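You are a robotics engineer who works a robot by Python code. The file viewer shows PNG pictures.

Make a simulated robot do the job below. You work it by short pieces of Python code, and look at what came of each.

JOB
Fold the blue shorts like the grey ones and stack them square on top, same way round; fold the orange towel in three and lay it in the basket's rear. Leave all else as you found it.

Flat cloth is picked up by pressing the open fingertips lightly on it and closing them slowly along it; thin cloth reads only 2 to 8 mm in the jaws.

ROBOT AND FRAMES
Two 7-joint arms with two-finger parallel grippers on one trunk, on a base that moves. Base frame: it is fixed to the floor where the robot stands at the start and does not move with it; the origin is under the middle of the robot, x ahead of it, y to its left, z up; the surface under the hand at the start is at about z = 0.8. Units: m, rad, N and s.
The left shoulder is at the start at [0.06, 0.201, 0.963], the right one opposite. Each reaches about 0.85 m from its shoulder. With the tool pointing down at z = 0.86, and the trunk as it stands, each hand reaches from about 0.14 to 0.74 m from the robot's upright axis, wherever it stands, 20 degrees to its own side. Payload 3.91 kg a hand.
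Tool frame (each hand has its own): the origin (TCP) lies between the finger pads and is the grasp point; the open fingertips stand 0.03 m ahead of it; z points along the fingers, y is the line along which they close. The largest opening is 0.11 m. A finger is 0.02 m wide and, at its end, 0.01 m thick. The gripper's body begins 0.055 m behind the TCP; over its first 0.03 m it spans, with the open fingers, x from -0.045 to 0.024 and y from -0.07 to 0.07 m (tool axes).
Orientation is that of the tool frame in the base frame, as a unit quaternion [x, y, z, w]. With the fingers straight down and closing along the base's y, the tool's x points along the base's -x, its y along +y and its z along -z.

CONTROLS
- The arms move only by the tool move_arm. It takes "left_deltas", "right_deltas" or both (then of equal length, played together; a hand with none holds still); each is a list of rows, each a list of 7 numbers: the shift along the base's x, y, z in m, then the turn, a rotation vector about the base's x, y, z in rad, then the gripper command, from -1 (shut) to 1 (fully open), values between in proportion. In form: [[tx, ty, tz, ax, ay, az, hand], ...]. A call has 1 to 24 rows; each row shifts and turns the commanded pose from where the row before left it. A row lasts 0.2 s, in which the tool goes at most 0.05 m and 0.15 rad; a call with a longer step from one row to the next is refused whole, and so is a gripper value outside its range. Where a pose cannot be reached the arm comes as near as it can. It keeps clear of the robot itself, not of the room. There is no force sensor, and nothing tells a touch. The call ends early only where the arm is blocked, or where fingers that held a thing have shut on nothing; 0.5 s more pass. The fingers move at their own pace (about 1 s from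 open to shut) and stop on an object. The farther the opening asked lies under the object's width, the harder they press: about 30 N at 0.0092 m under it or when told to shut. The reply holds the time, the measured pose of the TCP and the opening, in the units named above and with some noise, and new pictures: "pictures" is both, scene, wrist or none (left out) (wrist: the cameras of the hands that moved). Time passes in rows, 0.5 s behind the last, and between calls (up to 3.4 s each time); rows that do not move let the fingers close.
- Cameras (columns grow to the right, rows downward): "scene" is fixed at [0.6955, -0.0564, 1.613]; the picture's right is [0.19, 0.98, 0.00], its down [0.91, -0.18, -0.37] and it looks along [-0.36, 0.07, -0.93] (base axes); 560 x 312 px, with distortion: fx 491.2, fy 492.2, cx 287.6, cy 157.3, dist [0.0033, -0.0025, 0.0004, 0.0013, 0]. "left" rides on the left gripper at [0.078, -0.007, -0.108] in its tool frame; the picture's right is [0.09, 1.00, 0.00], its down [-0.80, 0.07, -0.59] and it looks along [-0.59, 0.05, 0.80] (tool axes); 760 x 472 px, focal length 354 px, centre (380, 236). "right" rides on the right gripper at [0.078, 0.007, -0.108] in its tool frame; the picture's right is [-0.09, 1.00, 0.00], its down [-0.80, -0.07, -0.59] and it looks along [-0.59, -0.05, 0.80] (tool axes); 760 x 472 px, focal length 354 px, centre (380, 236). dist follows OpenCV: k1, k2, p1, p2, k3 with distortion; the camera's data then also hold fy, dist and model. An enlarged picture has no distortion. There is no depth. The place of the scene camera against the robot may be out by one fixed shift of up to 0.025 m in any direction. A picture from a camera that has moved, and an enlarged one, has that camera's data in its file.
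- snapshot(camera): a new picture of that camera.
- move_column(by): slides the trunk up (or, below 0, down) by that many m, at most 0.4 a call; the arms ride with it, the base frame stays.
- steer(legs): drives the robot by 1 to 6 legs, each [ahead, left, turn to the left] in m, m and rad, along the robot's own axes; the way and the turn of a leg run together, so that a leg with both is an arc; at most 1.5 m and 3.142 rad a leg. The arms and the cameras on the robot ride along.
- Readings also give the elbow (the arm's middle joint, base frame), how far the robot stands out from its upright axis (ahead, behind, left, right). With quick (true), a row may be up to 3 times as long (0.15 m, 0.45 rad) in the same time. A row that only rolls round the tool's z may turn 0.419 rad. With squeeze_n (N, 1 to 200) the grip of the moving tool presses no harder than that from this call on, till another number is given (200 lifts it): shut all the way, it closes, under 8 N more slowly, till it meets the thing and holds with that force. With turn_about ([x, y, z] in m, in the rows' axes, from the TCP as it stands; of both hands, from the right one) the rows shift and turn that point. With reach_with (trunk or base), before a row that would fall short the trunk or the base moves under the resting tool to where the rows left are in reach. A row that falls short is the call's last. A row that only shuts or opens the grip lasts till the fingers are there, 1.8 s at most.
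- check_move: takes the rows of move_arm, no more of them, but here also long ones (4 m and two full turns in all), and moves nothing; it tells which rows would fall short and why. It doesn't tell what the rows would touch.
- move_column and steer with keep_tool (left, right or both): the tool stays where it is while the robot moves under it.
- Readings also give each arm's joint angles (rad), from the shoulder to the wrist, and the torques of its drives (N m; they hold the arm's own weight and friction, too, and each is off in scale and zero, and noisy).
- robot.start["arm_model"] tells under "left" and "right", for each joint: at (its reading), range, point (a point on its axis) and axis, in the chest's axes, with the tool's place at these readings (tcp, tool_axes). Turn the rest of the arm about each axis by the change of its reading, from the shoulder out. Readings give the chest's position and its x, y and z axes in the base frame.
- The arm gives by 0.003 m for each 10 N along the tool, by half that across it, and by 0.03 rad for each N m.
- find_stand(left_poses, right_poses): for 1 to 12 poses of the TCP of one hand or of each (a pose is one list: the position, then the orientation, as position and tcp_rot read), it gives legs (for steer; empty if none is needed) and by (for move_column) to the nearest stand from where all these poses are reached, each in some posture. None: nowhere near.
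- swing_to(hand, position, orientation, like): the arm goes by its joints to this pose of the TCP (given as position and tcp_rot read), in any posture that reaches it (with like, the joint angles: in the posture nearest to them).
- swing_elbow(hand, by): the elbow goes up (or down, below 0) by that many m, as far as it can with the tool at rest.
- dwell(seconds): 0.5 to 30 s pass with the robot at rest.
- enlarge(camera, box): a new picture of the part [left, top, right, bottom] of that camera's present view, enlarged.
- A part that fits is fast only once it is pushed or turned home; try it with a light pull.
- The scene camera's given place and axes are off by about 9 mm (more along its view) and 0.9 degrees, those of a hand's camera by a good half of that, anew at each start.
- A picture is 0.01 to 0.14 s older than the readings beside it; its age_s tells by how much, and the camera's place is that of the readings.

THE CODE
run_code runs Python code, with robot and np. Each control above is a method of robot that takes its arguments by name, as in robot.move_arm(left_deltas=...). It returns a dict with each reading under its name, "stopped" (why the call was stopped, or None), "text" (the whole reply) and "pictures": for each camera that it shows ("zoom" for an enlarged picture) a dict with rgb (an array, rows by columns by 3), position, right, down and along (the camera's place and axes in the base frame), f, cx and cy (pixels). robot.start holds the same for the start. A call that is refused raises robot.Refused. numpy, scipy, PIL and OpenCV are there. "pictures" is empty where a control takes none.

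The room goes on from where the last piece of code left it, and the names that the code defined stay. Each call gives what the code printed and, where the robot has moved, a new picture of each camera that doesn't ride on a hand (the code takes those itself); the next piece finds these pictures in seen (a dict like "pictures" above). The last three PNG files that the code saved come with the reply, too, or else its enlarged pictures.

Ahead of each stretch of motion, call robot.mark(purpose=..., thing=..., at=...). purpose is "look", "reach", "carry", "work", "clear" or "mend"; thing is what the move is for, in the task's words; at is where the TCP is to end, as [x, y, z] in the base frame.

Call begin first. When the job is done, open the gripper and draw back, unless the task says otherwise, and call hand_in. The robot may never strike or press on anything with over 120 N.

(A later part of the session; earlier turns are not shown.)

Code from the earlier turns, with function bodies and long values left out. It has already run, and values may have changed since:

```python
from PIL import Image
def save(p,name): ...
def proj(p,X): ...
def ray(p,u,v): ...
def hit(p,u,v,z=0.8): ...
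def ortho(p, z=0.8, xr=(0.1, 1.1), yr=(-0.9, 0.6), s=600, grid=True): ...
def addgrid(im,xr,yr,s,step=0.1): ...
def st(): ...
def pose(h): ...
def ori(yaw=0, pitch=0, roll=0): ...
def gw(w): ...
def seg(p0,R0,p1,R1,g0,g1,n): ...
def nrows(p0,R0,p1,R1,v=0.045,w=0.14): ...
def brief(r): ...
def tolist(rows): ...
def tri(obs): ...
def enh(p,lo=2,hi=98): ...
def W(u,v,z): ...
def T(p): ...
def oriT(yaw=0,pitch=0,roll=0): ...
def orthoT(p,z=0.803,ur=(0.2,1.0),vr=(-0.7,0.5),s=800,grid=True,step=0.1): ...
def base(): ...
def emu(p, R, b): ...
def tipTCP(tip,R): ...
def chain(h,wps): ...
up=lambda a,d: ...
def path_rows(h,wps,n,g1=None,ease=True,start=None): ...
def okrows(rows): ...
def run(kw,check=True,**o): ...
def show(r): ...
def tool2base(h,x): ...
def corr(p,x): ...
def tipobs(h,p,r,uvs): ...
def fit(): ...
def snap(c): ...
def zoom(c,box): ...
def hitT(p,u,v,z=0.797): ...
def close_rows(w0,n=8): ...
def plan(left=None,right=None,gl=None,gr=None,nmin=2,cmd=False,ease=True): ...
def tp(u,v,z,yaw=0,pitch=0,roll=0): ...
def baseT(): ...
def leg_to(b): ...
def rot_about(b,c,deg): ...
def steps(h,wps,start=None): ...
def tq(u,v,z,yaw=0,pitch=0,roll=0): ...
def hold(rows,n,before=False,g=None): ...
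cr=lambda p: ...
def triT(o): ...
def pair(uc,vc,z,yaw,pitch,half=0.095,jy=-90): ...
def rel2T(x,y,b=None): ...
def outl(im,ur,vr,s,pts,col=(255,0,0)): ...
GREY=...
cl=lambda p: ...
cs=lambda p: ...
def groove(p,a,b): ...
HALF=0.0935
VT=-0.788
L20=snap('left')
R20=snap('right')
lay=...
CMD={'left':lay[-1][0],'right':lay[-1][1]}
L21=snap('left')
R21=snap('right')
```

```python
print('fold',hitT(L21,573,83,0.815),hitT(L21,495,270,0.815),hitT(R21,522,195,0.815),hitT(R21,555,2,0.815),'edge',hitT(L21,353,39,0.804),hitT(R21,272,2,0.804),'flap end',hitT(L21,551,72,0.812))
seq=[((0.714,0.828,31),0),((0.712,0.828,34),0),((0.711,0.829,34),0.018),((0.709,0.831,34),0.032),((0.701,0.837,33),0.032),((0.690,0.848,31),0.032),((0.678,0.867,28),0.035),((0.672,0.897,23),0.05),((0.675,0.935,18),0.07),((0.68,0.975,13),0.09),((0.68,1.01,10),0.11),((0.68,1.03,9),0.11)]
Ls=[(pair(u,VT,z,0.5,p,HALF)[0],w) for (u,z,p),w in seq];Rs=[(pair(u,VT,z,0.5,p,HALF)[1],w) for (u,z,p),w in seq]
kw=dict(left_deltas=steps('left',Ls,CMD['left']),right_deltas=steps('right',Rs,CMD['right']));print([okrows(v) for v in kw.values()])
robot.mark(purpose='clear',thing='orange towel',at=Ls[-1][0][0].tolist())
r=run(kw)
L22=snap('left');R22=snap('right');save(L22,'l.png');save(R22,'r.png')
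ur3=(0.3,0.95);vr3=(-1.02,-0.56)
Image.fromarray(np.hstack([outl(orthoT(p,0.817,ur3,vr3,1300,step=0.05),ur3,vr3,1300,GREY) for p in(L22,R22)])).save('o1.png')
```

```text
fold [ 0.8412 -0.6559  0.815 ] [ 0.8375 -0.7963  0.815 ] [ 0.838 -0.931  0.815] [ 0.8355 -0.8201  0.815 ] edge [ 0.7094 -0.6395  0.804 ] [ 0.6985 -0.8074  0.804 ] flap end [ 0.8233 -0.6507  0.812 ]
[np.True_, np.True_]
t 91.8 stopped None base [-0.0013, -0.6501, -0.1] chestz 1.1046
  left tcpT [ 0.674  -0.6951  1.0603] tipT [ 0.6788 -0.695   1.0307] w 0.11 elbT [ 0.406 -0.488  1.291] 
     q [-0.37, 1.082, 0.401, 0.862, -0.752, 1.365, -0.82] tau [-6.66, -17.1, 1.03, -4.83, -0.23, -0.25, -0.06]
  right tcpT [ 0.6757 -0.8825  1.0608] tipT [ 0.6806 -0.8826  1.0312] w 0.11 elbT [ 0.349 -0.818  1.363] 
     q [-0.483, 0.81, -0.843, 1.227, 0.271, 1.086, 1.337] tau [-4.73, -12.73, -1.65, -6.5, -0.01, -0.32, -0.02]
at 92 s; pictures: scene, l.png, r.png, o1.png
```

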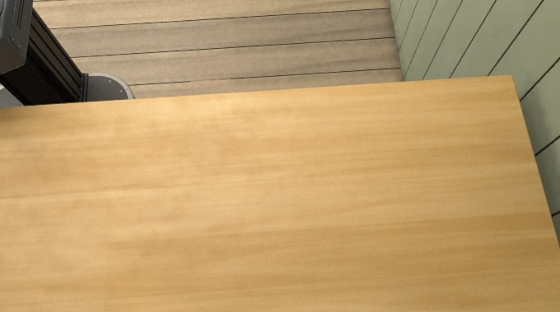

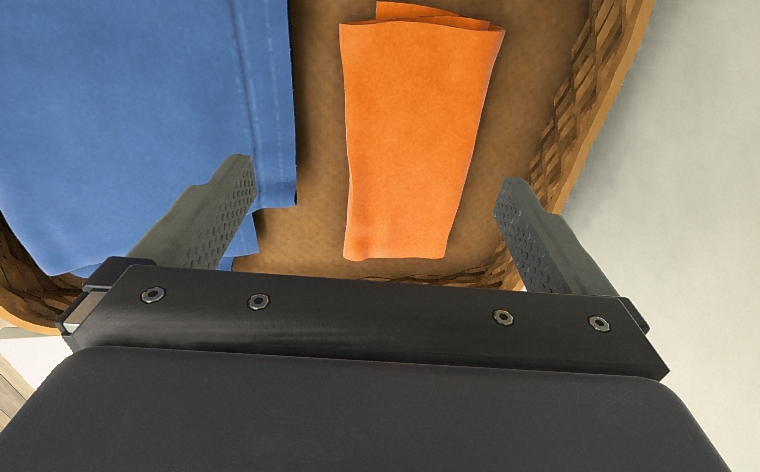

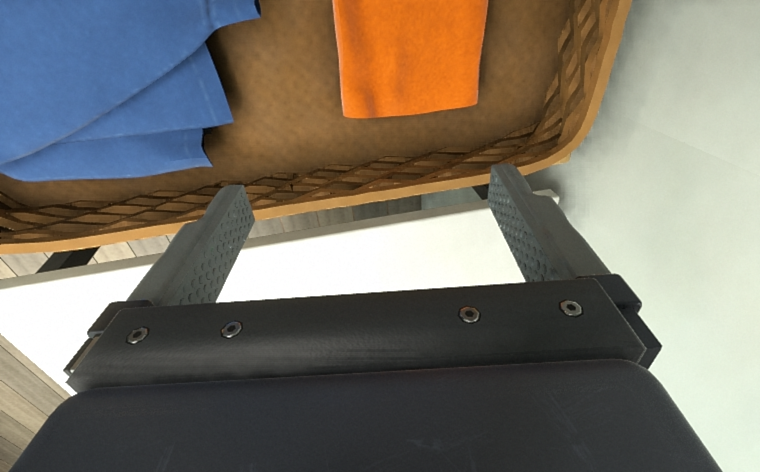

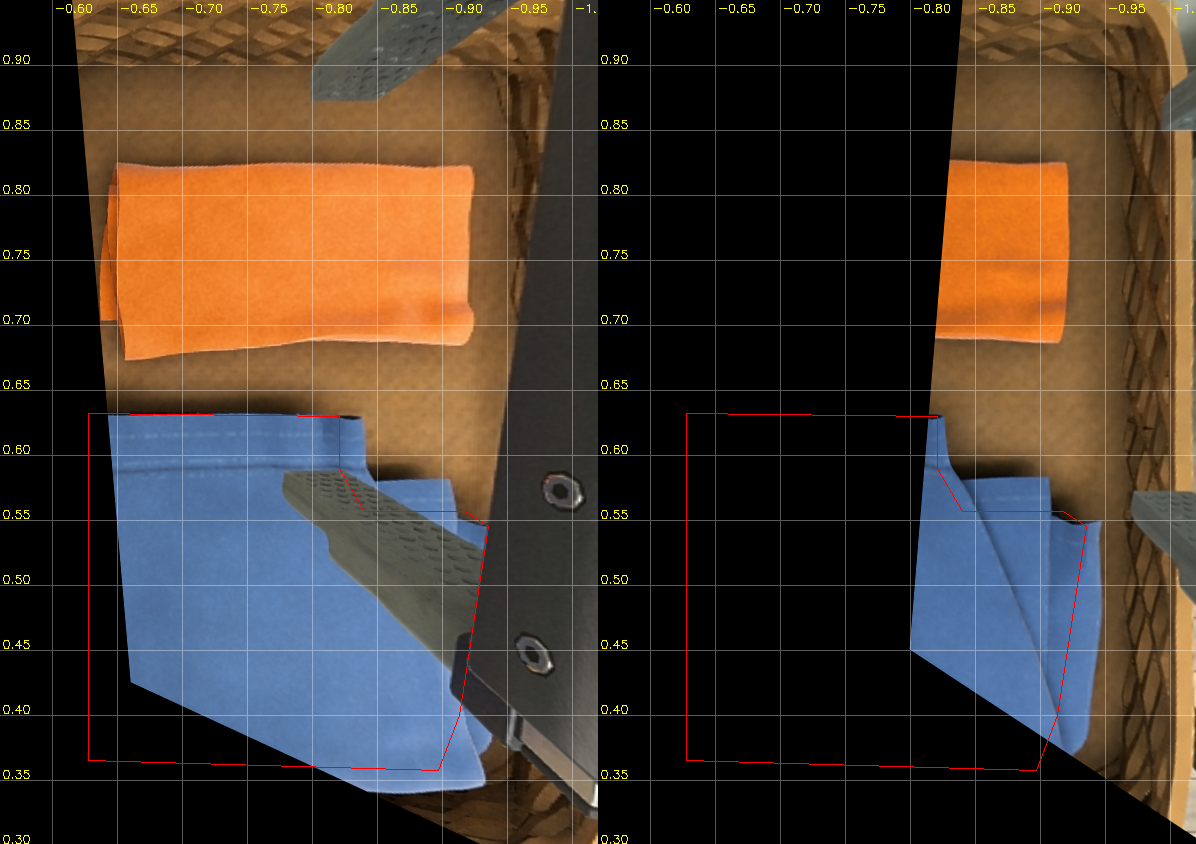

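```python
save(zoom('right',[300,0,520,137]),'z1.png');save(zoom('left',[300,0,540,149]),'z2.png');save(zoom('left',[300,170,490,288]),'z3.png')
print(triT([(L22,345,258),(R22,344,116)]),triT([(L22,443,257),(R22,478,103)]),triT([(L22,362,258),(R22,362,118)]))
```

```text
(array([ 0.6872, -0.9122,  0.825 ]), [[-0.0, 0.0], [0.1, -0.0]]) (array([ 0.8219, -0.9172,  0.8233]), [[1.5, 0.3], [-2.0, 0.1]]) (array([ 0.7074, -0.918 ,  0.8194]), [[-1.9, 0.2], [2.5, -0.6]])
at 92 s; pictures: z1.png, z2.png, z3.png
```

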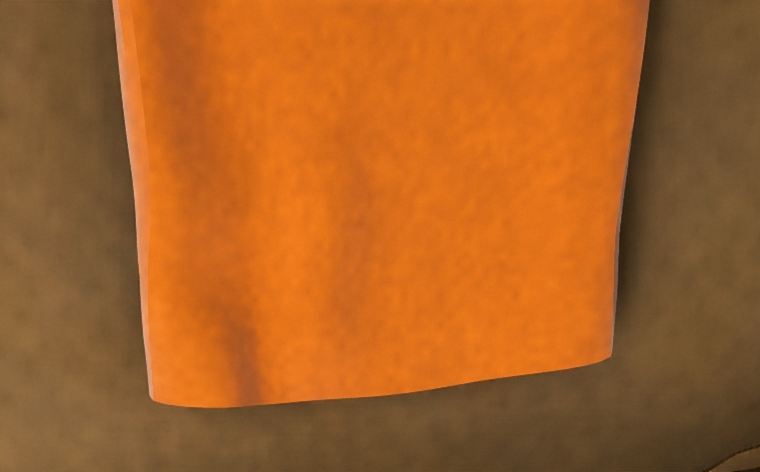

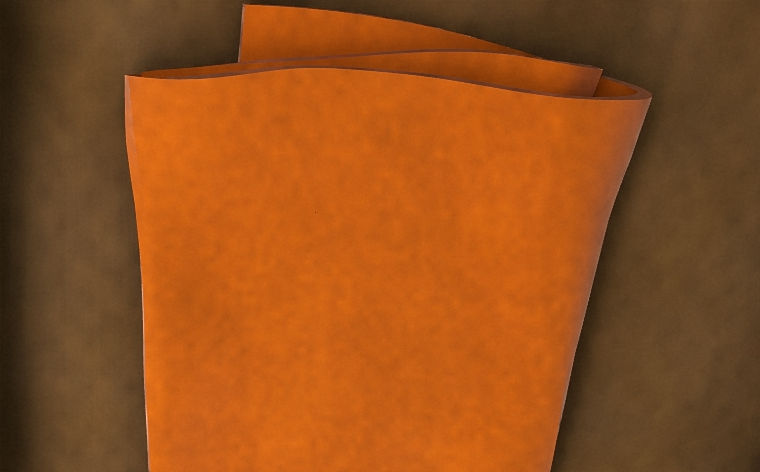

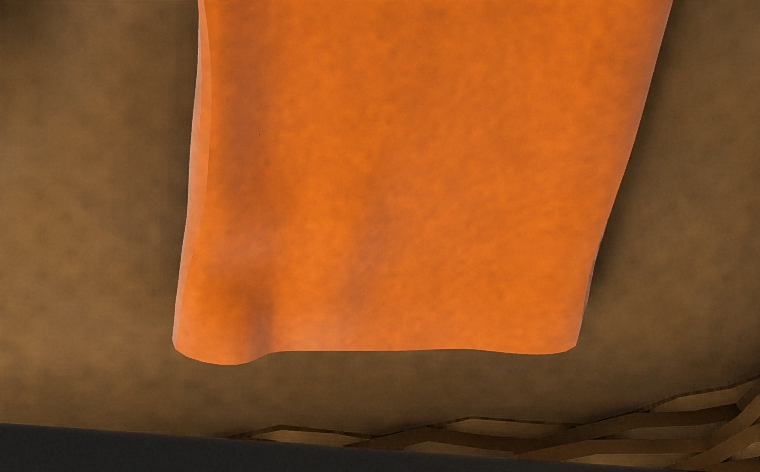

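Request:
hand_in()

```text
Handed in.
```

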